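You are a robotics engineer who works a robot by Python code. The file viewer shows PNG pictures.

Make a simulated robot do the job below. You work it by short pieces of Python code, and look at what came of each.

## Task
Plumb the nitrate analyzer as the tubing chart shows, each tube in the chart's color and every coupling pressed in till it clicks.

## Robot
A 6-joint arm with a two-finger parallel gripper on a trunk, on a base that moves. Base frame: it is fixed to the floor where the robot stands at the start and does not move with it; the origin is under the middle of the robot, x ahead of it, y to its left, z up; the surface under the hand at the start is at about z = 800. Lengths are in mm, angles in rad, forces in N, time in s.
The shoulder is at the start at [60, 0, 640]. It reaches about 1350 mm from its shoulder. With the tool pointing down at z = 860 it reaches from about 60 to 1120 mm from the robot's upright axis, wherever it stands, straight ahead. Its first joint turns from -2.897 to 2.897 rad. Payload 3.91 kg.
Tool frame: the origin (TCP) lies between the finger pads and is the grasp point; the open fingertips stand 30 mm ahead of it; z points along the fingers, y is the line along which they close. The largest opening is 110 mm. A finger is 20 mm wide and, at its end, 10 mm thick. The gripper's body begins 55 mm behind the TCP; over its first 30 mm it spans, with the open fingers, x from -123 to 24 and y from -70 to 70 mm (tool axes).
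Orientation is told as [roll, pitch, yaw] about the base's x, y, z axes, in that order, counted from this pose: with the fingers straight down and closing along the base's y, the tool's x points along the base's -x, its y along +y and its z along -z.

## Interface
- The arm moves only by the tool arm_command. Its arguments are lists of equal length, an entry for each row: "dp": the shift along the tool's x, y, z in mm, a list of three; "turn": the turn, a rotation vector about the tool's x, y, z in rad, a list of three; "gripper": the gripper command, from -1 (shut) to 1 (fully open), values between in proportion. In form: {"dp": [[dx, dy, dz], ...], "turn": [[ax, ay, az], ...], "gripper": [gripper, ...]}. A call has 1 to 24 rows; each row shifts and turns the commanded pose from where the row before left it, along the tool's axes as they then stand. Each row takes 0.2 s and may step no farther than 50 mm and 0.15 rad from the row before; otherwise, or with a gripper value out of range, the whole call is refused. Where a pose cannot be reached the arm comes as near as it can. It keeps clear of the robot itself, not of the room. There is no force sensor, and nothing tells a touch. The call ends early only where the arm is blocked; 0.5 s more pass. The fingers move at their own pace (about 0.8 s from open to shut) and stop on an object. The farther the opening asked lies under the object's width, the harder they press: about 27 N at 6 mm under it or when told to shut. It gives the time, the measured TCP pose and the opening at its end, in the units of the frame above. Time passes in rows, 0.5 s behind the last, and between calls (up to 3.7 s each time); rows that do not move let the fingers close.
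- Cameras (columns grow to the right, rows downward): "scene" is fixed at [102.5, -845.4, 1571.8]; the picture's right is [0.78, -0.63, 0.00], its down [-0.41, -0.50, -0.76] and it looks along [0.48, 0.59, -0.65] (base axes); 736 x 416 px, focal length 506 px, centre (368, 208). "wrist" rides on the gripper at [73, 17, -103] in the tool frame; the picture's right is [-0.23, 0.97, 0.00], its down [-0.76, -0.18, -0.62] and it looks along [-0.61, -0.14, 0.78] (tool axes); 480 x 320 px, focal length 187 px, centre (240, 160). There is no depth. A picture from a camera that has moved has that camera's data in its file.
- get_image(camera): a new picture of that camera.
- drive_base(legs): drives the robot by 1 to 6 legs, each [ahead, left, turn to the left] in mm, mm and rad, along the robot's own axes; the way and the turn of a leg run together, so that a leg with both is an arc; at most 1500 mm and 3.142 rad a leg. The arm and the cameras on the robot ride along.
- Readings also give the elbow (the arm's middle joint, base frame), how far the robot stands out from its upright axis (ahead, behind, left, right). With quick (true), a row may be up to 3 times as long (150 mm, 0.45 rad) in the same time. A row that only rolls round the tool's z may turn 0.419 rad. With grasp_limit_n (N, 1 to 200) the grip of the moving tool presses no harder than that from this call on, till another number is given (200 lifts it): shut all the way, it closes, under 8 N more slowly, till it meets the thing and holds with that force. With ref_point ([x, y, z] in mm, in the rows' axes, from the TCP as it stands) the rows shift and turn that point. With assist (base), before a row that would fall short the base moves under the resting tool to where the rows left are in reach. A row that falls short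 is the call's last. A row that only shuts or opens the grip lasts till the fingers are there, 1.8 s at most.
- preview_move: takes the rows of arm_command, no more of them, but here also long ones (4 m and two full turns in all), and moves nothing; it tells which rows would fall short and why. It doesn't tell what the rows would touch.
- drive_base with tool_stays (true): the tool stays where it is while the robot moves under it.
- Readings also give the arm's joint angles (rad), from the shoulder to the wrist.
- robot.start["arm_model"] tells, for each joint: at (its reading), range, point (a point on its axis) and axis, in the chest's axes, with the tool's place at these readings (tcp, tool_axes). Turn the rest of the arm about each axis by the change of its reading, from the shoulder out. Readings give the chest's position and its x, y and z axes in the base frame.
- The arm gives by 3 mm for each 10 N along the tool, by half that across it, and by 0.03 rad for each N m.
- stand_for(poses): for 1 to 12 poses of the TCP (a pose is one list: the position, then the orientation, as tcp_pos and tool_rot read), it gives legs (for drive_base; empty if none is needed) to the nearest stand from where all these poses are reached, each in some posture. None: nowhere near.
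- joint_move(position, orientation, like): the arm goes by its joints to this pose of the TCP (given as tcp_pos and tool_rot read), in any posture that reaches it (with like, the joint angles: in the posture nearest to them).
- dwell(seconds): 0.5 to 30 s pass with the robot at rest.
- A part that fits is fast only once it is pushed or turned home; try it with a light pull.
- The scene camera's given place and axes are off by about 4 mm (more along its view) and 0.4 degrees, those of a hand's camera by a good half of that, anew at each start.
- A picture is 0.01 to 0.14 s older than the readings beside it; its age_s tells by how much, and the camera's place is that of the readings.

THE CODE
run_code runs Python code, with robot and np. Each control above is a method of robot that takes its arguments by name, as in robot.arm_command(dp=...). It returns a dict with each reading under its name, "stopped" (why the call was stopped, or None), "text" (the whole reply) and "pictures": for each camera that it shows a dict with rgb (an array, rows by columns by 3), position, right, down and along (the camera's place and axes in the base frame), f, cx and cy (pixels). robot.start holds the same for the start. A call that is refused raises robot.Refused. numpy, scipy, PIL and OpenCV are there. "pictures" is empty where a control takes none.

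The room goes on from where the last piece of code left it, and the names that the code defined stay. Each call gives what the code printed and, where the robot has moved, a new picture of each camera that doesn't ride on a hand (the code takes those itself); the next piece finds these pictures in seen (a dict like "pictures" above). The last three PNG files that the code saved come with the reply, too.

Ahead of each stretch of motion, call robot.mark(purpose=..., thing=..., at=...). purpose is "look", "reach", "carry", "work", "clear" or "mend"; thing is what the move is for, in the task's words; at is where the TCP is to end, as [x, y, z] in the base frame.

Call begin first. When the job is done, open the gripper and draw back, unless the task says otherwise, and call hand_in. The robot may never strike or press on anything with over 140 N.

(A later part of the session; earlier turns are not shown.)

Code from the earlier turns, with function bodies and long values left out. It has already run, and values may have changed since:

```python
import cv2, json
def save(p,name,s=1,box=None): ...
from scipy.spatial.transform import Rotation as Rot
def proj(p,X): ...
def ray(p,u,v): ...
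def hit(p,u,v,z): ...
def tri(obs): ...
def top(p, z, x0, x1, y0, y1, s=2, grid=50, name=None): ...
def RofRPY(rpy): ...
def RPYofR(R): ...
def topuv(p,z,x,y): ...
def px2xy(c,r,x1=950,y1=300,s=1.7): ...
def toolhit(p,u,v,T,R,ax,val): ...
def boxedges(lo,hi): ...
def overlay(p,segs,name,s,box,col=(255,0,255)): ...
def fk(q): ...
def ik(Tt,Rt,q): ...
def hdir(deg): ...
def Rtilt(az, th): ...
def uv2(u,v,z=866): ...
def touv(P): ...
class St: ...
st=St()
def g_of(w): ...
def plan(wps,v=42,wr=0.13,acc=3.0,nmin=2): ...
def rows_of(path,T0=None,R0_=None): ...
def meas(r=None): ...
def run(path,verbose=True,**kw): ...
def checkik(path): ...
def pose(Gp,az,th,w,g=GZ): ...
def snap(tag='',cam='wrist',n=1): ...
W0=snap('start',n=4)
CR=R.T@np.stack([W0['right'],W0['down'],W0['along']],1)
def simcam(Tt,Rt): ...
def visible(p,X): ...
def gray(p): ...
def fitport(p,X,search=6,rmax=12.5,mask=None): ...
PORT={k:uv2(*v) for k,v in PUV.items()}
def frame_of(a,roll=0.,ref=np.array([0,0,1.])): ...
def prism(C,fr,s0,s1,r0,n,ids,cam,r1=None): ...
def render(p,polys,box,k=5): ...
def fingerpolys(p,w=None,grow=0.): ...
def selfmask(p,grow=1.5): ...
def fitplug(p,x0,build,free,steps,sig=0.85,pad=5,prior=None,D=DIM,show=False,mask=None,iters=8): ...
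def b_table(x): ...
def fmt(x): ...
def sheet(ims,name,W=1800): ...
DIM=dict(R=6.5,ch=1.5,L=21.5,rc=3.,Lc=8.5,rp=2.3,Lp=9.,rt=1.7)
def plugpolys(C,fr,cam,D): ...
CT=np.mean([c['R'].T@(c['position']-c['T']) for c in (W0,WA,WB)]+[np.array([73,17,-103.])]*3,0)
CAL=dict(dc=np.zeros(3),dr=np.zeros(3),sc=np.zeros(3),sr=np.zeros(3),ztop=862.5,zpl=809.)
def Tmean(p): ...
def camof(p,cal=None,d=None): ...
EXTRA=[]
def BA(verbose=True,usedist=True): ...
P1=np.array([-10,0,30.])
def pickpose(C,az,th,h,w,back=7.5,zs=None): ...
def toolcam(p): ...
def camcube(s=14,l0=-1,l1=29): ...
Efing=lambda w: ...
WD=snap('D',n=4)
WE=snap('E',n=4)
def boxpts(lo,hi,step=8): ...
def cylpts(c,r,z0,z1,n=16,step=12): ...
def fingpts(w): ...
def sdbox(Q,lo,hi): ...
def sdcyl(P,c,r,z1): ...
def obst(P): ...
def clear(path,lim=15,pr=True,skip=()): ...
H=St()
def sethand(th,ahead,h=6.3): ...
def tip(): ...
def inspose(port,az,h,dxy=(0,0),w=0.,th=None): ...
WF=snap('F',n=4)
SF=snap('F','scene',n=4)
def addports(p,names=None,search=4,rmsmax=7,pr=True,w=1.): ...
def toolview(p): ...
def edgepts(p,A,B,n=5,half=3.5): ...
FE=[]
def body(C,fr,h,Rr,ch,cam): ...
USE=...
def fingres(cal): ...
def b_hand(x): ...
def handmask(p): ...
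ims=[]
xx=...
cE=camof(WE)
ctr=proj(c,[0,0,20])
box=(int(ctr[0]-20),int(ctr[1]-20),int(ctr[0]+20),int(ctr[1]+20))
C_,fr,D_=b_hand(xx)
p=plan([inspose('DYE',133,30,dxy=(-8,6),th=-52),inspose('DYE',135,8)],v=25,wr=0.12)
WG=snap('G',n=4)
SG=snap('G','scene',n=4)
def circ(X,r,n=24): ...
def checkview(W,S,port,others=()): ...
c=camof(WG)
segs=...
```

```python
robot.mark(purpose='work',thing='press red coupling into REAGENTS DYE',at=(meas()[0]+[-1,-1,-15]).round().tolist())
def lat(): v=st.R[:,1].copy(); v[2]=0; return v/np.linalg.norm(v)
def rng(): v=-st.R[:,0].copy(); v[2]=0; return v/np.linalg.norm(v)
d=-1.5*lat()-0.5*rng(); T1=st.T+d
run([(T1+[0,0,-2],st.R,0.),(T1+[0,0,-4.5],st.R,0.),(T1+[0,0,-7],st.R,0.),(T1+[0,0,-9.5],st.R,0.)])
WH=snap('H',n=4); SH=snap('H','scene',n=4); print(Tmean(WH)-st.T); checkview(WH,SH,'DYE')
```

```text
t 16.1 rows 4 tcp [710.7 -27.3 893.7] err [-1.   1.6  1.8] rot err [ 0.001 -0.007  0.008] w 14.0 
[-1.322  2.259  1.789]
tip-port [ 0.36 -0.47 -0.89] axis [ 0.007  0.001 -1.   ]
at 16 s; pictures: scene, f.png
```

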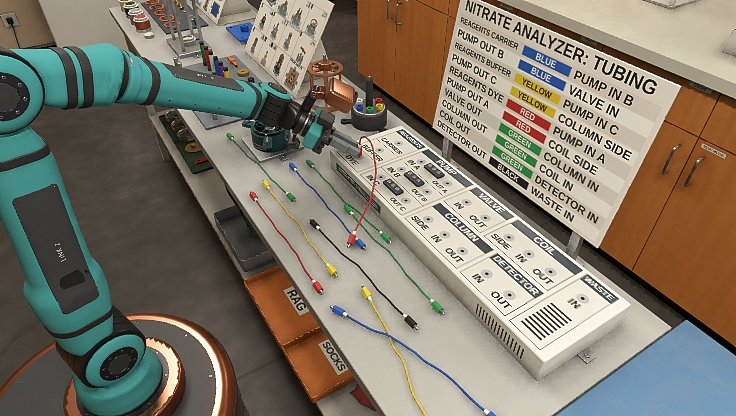

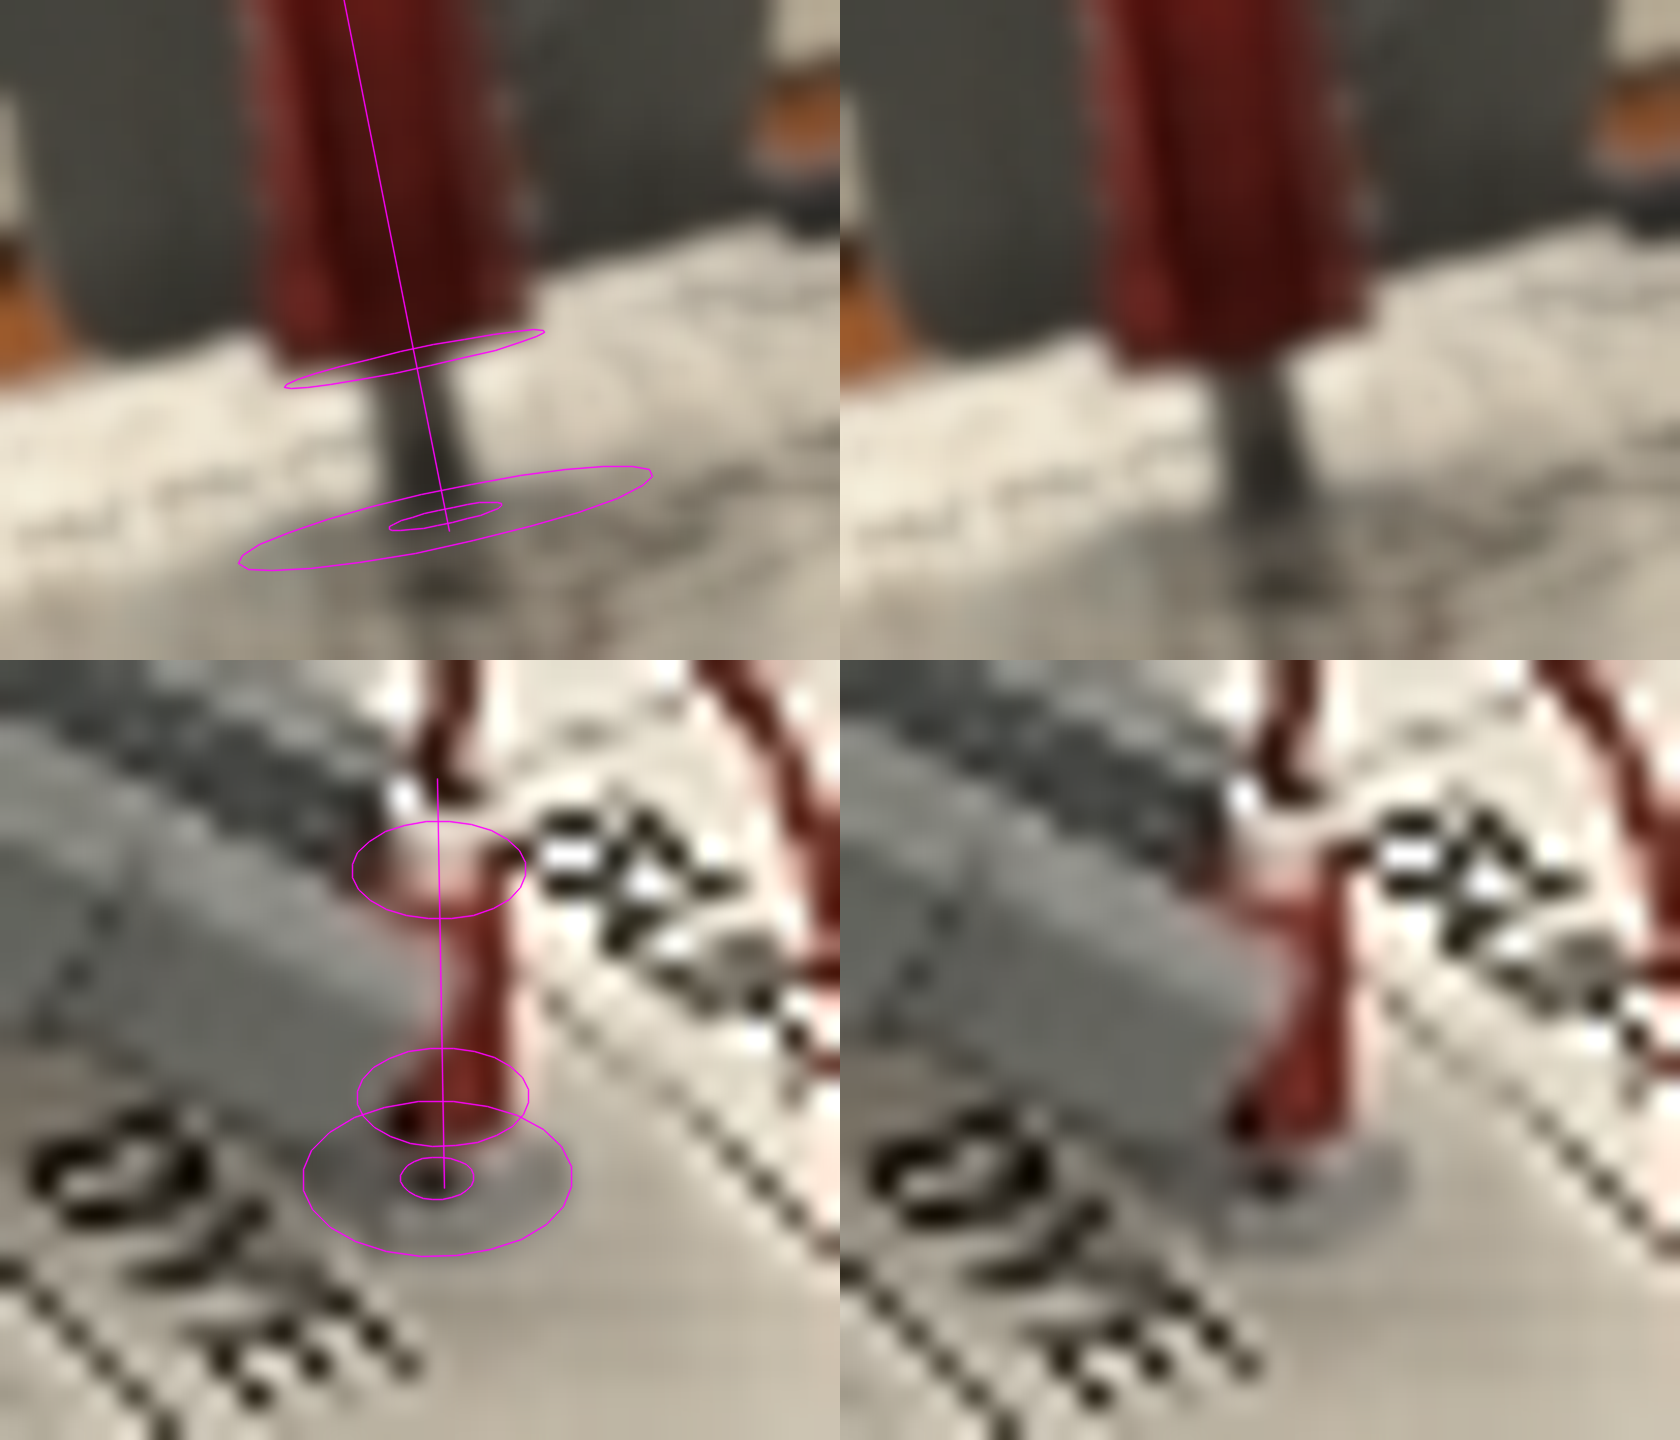

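```python
T1=st.T.copy()
run([(T1+[0,0,-1.5],st.R,0.),(T1+[0,0,-3],st.R,0.)])
WI=snap('I',n=4); SI=snap('I','scene',n=4); print(Tmean(WI)-st.T); checkview(WI,SI,'DYE')
```

```text
t 17.0 rows 2 tcp [711.3 -26.7 891.7] err [-0.4  2.2  2.8] rot err [ 0.    -0.005  0.004] w 14.0 
[-0.442  1.621  2.888]
tip-port [ 1.11 -1.19 -2.82] axis [ 0.005  0.    -1.   ]
at 17 s; pictures: scene, f.png
```

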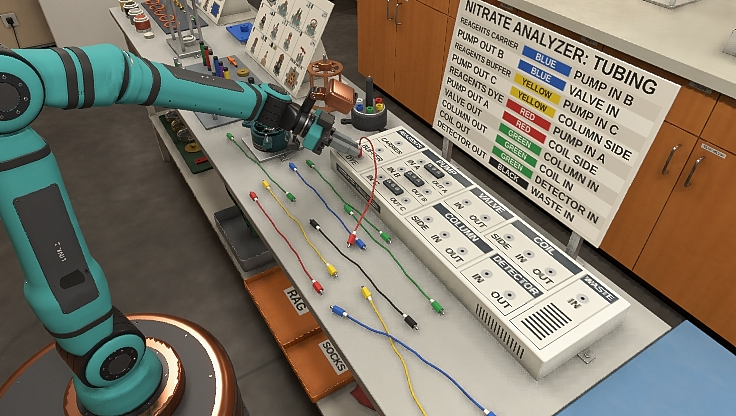

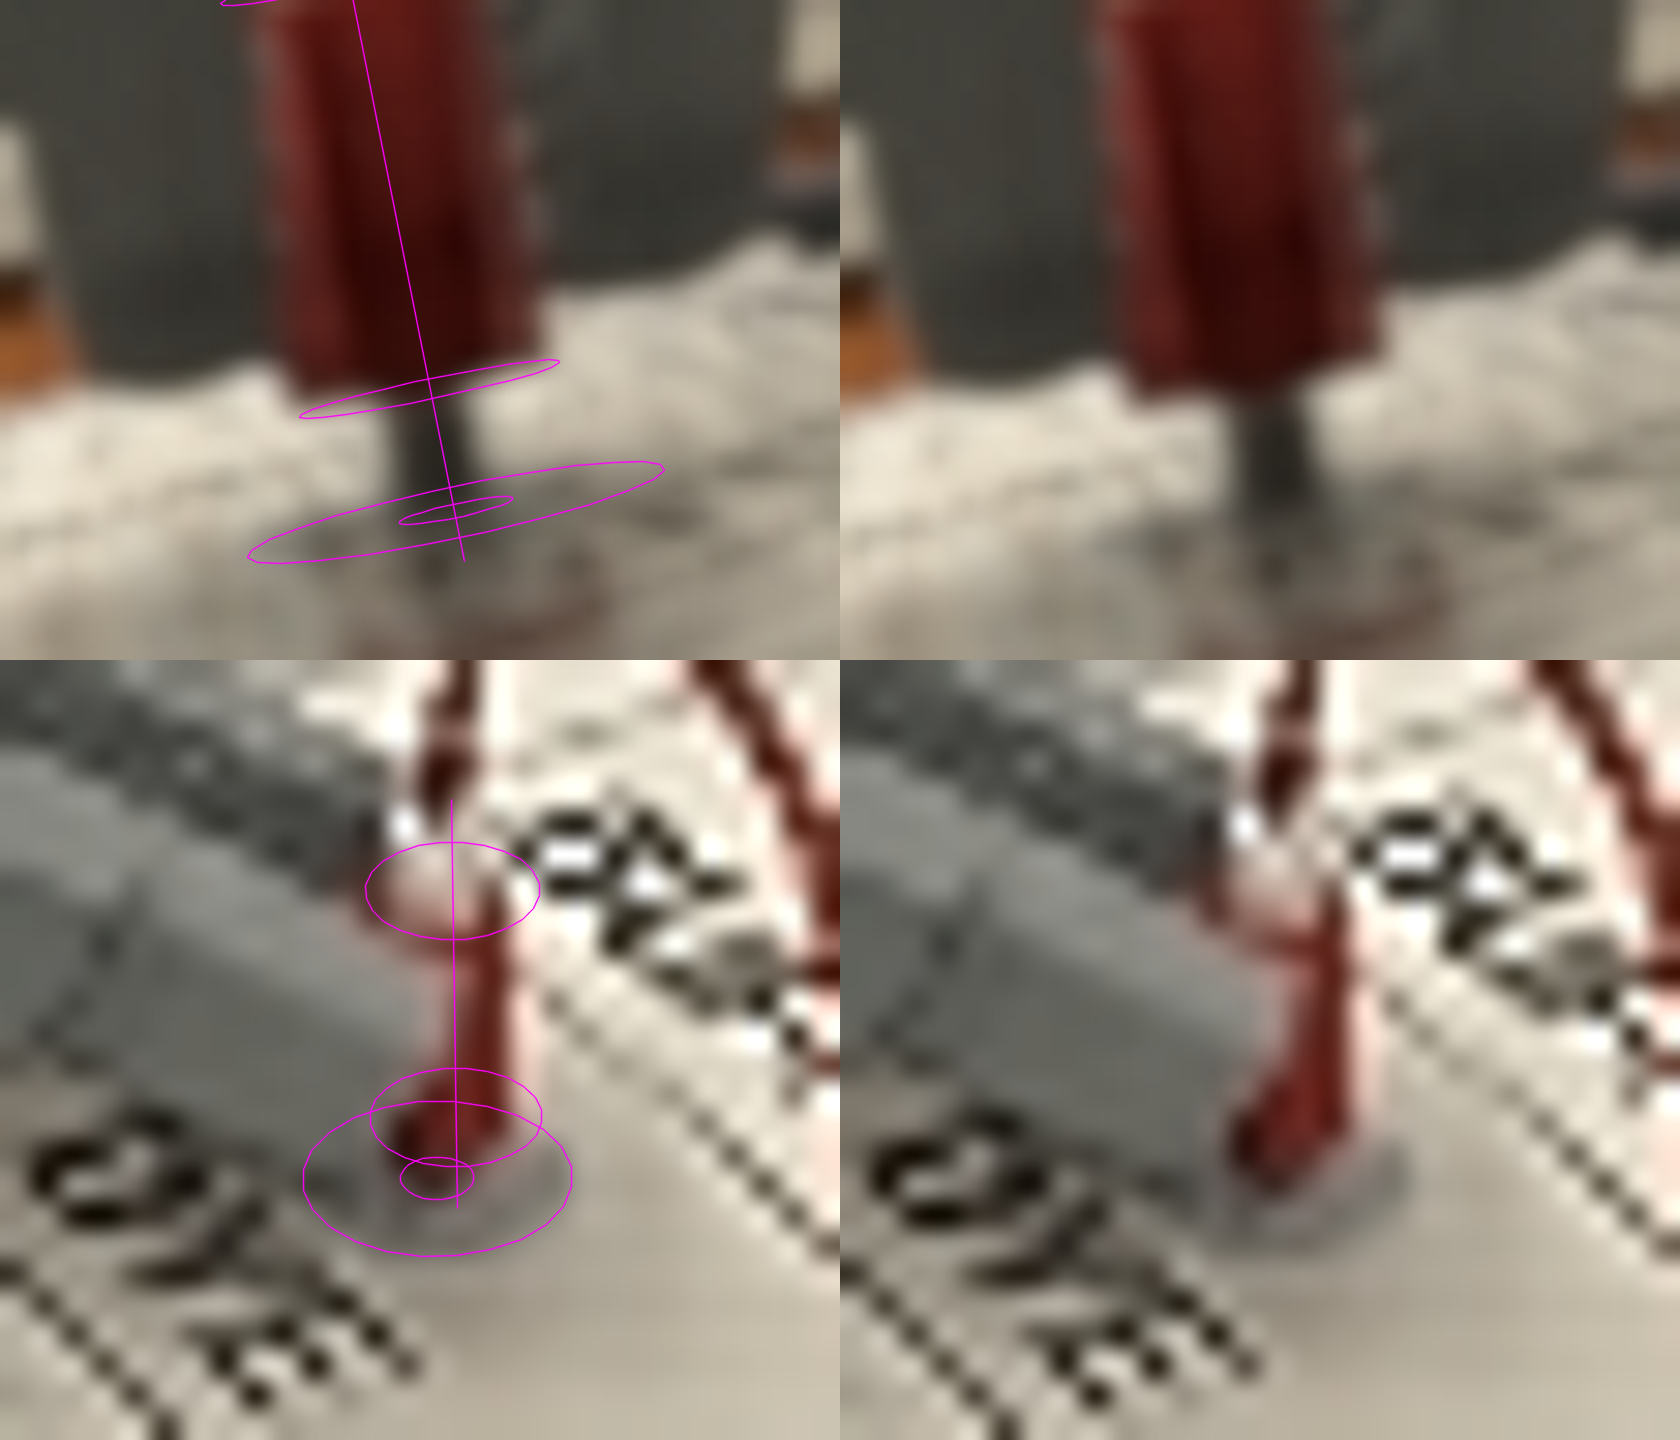

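```python
T1=st.T.copy()
run([(T1+[0,0,-z],st.R,0.) for z in (2.5,5,7.5,9.5)])
WJ=snap('J',n=4); SJ=snap('J','scene',n=4); print(Tmean(WJ)-st.T); checkview(WJ,SJ,'DYE')
```

```text
t 18.0 rows 4 tcp [711.9 -25.5 885.4] err [0.2 3.4 6. ] rot err [-0.009 -0.011  0.004] w 14.0 
[-0.558  2.977  6.3  ]
tip-port [ 1.2  -0.17 -8.6 ] axis [ 0.011 -0.009 -1.   ]
at 18 s; pictures: scene, f.png
```

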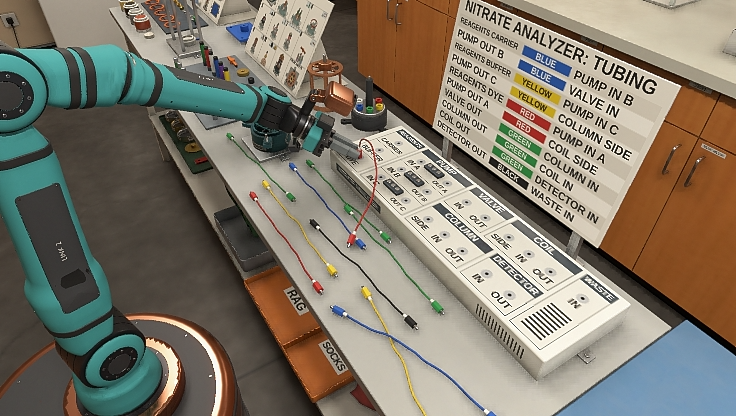

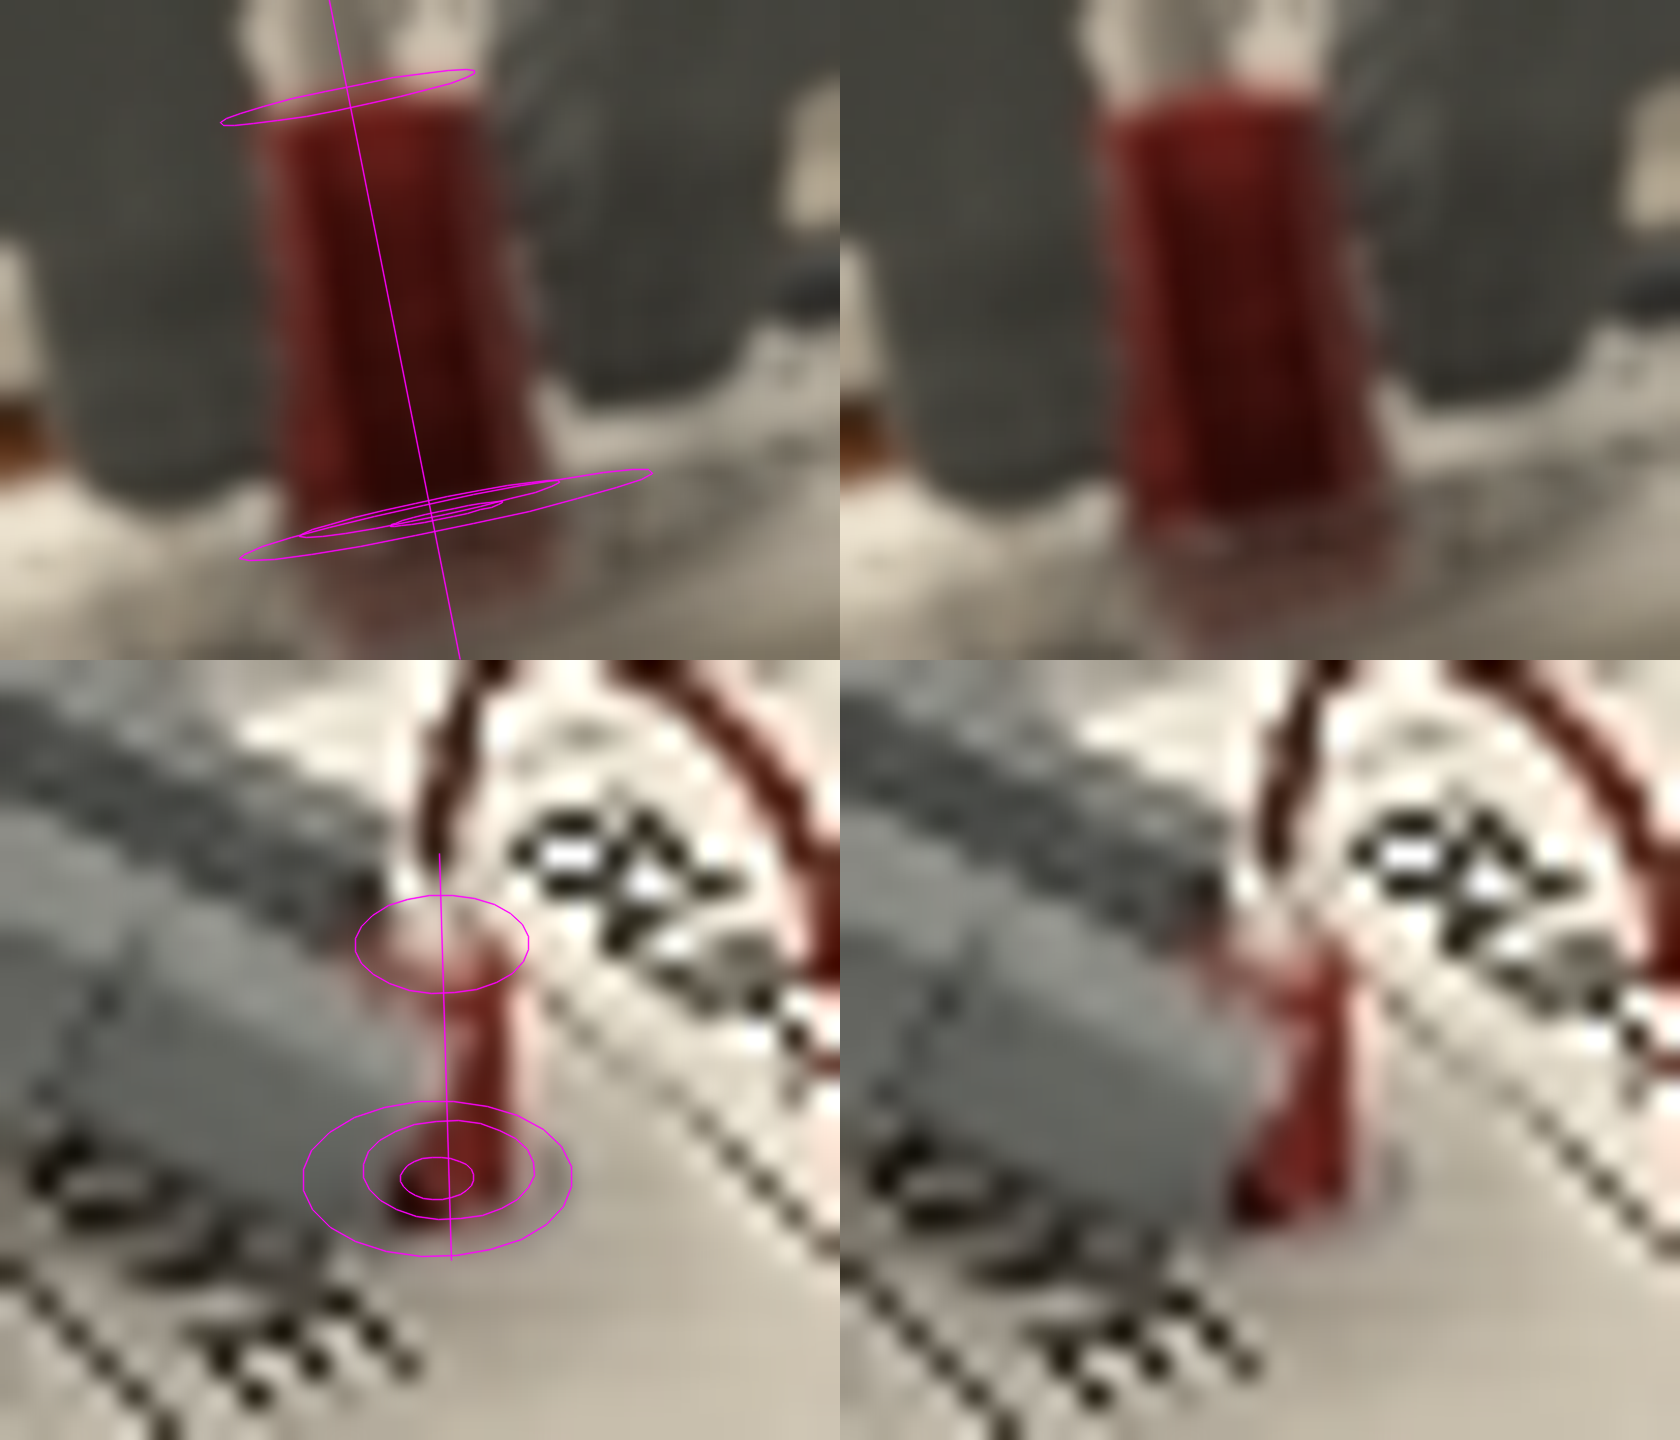

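```python
T1=st.T.copy()
run([(T1+[0,0,-2],st.R,0.)])
WK=snap('K',n=4); print(Tmean(WK)-st.T, Tmean(WK))
Tseat=Tmean(WK)
run([(T1+[0,0,z],st.R,0.) for z in (2,5.5,7.5)])
WL=snap('L',n=4); SL=snap('L','scene',n=4); print(Tmean(WL)-st.T,Tmean(WL))
ims=[overlay(p_,[],None,14,(205,85,270,150))[::-1,::-1] for p_ in (WJ,WK,WL)]
sheet([(255*(i/255.)**0.7).astype(np.uint8)[:, 150:750] for i in ims],'f.png',1900)
```

```text
t 18.3 rows 1 tcp [711.8 -25.4 885.3] err [0.1 3.5 7.9] rot err [-0.013 -0.016  0.003] w 14.0 
[-0.601  3.165  8.473] [711.147 -25.73  885.829]
t 19.1 rows 3 tcp [712.3 -25.6 885.8] err [ 0.6  3.3 -1.1] rot err [ 0.001  0.003 -0.   ] w 14.0 
[ 0.43   2.54  -0.644] [712.177 -26.356 886.212]
at 19 s; pictures: scene, f.png
```

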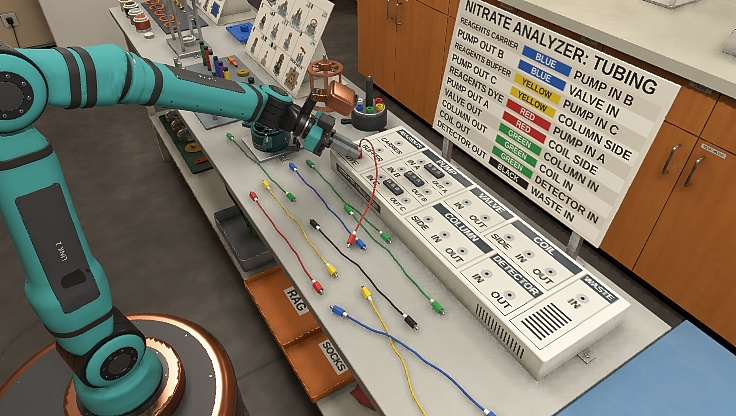

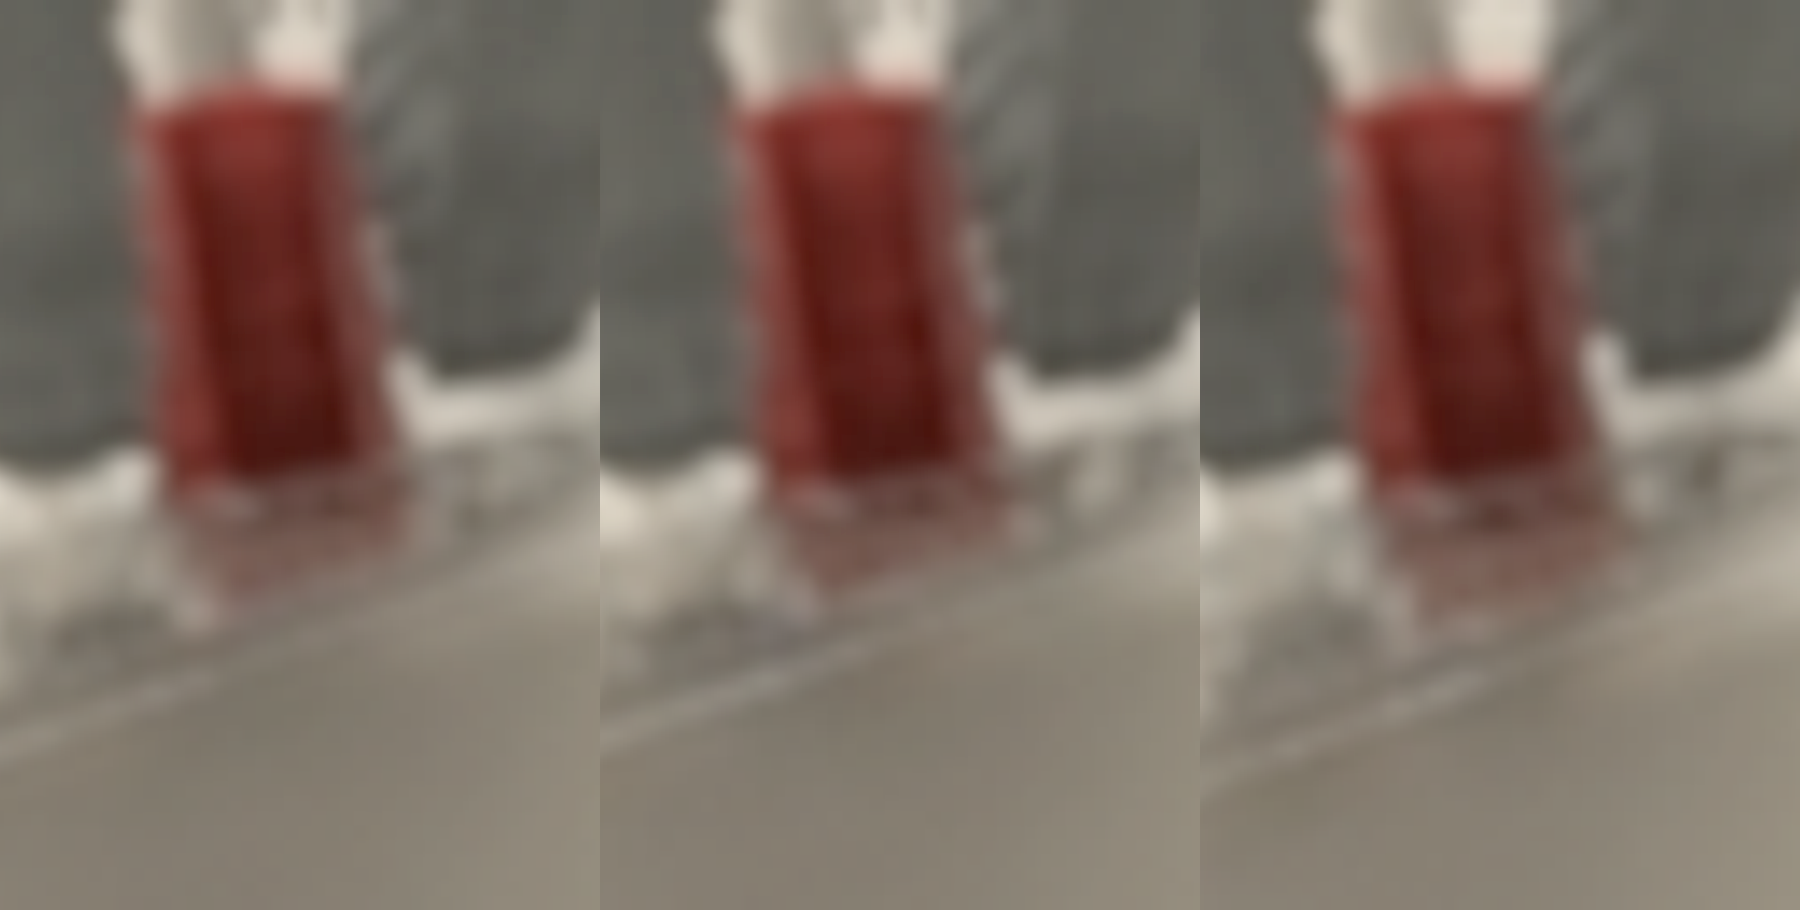

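```python
run([(st.T+[0,0,1.5],st.R,0.)])
WM=snap('M',n=4); SM=snap('M','scene',n=4); print(Tmean(WM)-st.T,Tmean(WM))
ims=[overlay(p_,[],None,14,(205,85,270,150))[::-1,::-1] for p_ in (WK,WL,WM)]
sheet([(255*(i/255.)**0.7).astype(np.uint8)[:, 150:750] for i in ims],'f.png',1900)
save(SM,'s.png',8,(320,125,400,265)); save(WM,'w.png',3.5)
```

```text
t 19.8 rows 1 tcp [712.4 -27.2 886.8] err [ 0.7  1.7 -1.6] rot err [0.007 0.005 0.003] w 14.0 
[-0.192  1.872 -1.348] [711.555 -27.023 887.009]
at 20 s; pictures: scene, f.png, s.png, w.png
```

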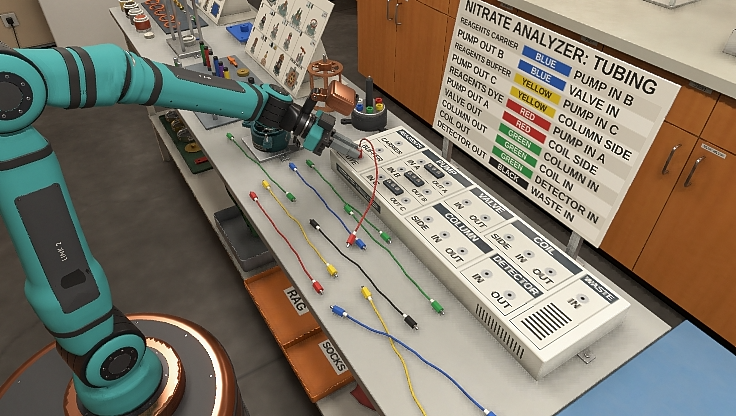

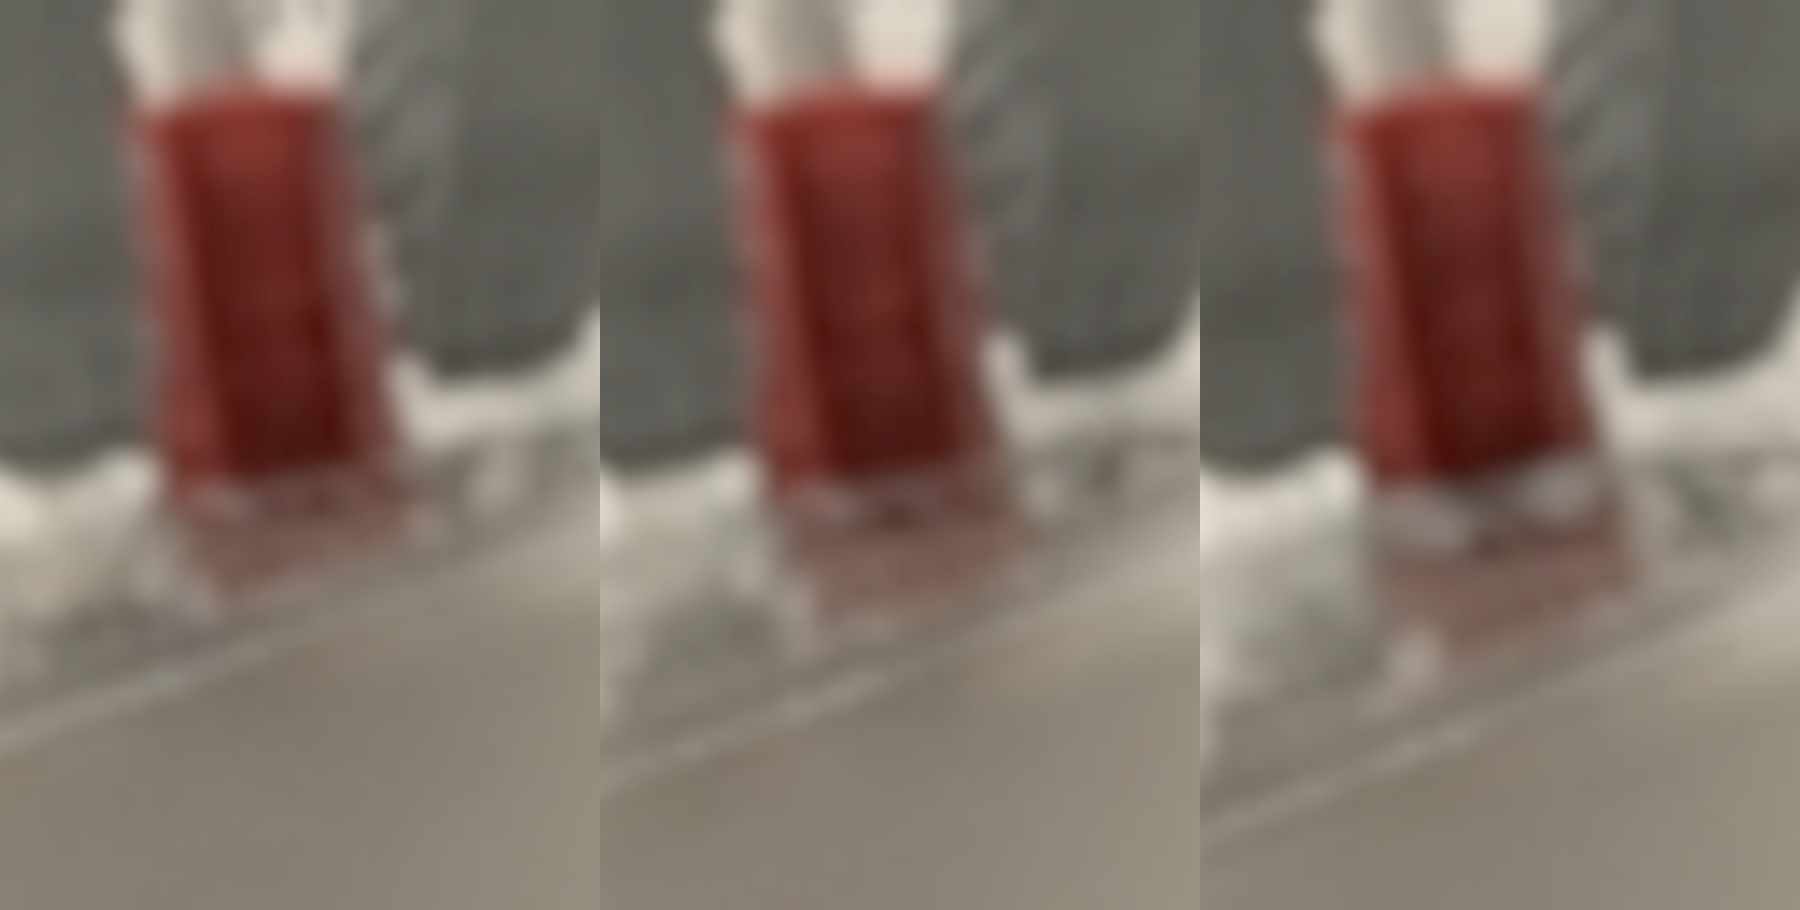

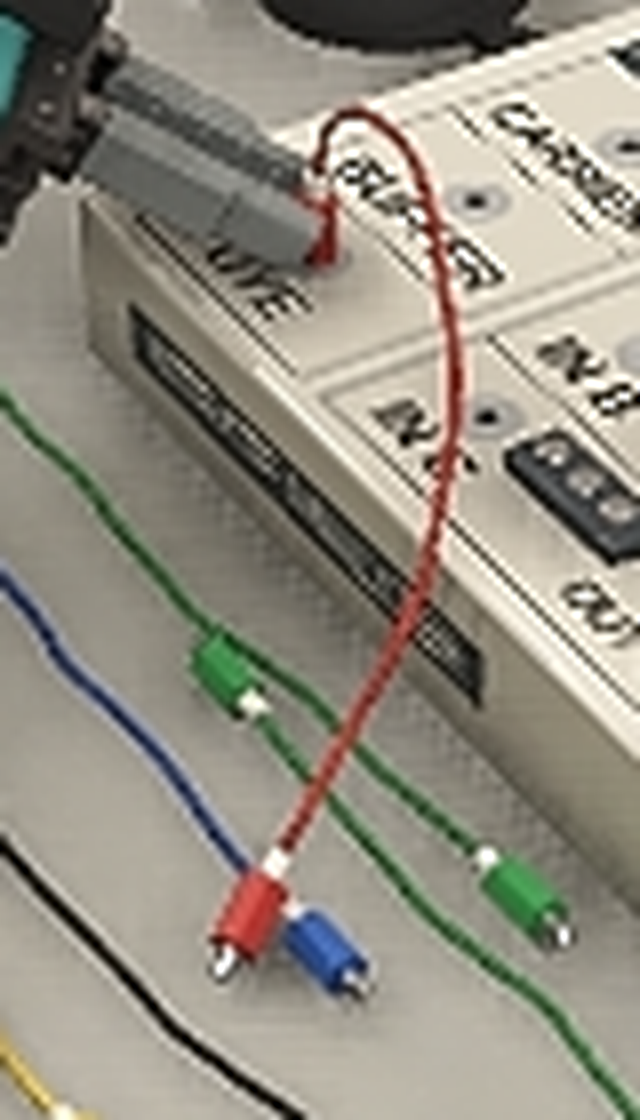

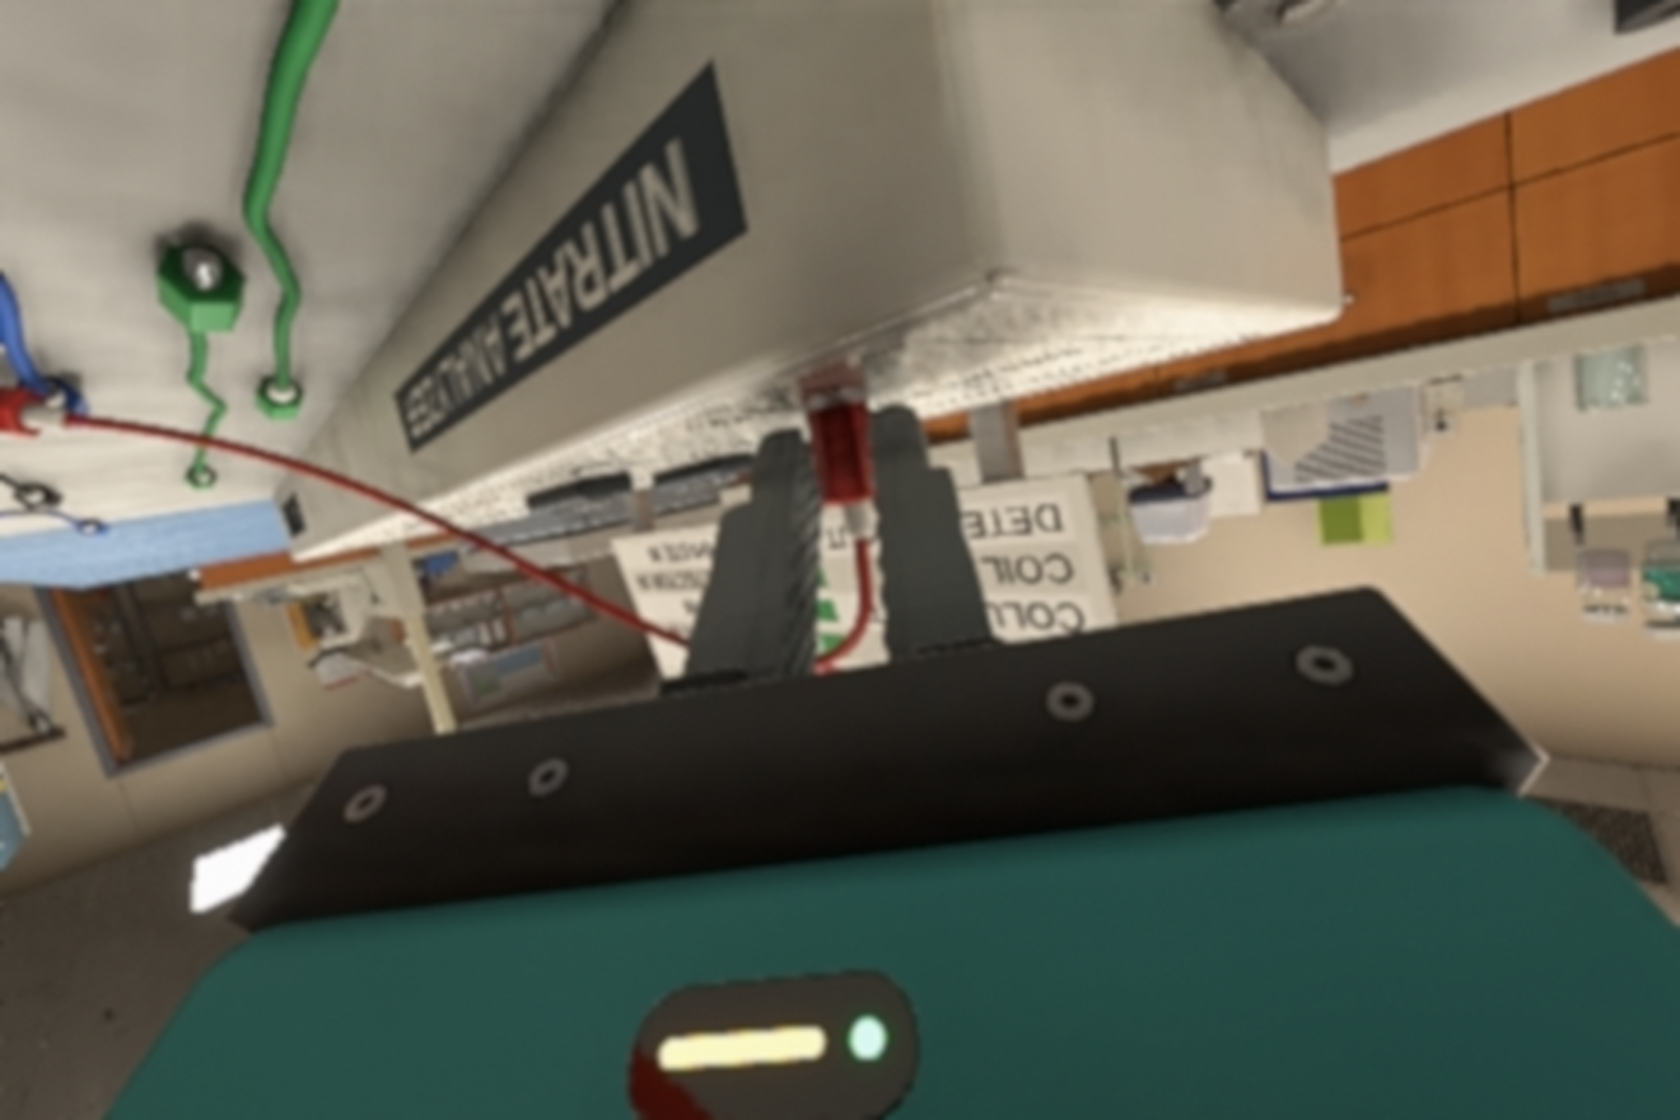

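```python
run([(st.T+[0,0,1.5],st.R,0.)])
WN=snap('N',n=4); print(Tmean(WN)-st.T,Tmean(WN))
ims=[overlay(p_,[],None,14,(205,85,270,150))[::-1,::-1] for p_ in (WL,WM,WN)]
sheet([(255*(i/255.)**0.7).astype(np.uint8)[:, 150:750] for i in ims],'f.png',1900)
```

```text
t 20.3 rows 1 tcp [712.  -26.9 888.5] err [ 0.3  2.  -1.4] rot err [0.007 0.005 0.002] w 14.0 
[-0.384  2.341 -1.294] [711.364 -26.554 888.563]
at 20 s; pictures: scene, f.png
```

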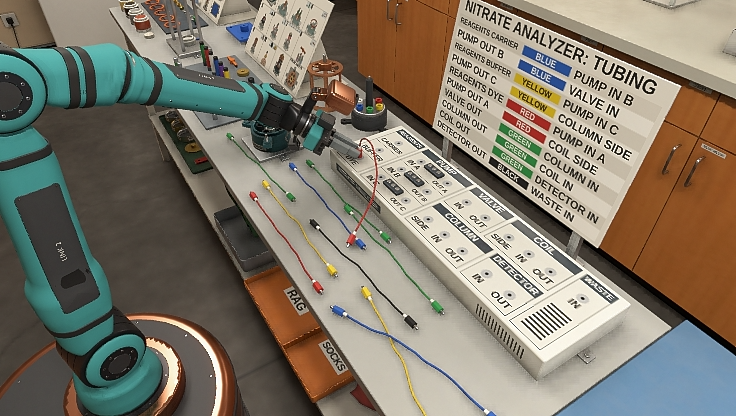

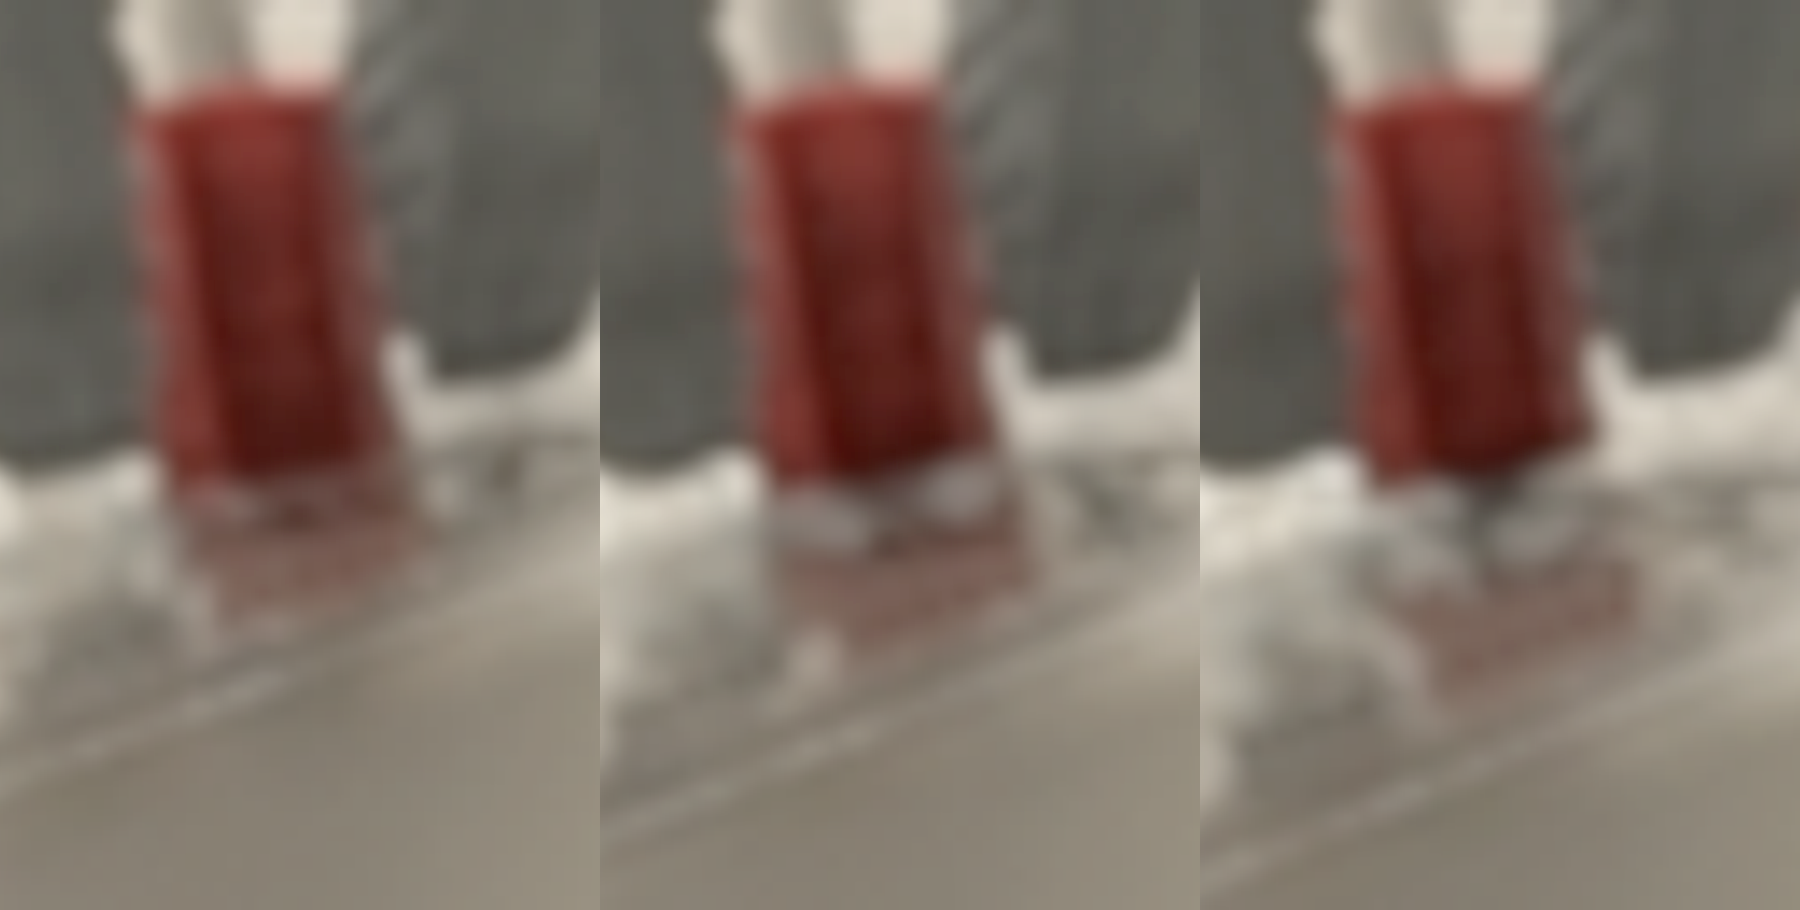

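```python
robot.mark(purpose='work',thing='lift red coupling clear and press it home again in REAGENTS DYE',at=(Tseat).round().tolist())
T1=st.T.copy()
run([(T1+[0,0,z],st.R,0.) for z in (3,7,10.5)])
WO=snap('O',n=4); SO=snap('O','scene',n=4); print(Tmean(WO)-st.T); checkview(WO,SO,'DYE')
```

```text
t 21.2 rows 3 tcp [710.7 -27.2 900.9] err [-1.   1.7  0.5] rot err [-0.001  0.002 -0.   ] w 14.0 
[-0.98   1.899  1.131]
tip-port [ 0.25 -1.03  6.81] axis [-0.001 -0.001 -1.   ]
at 21 s; pictures: scene, f.png
```

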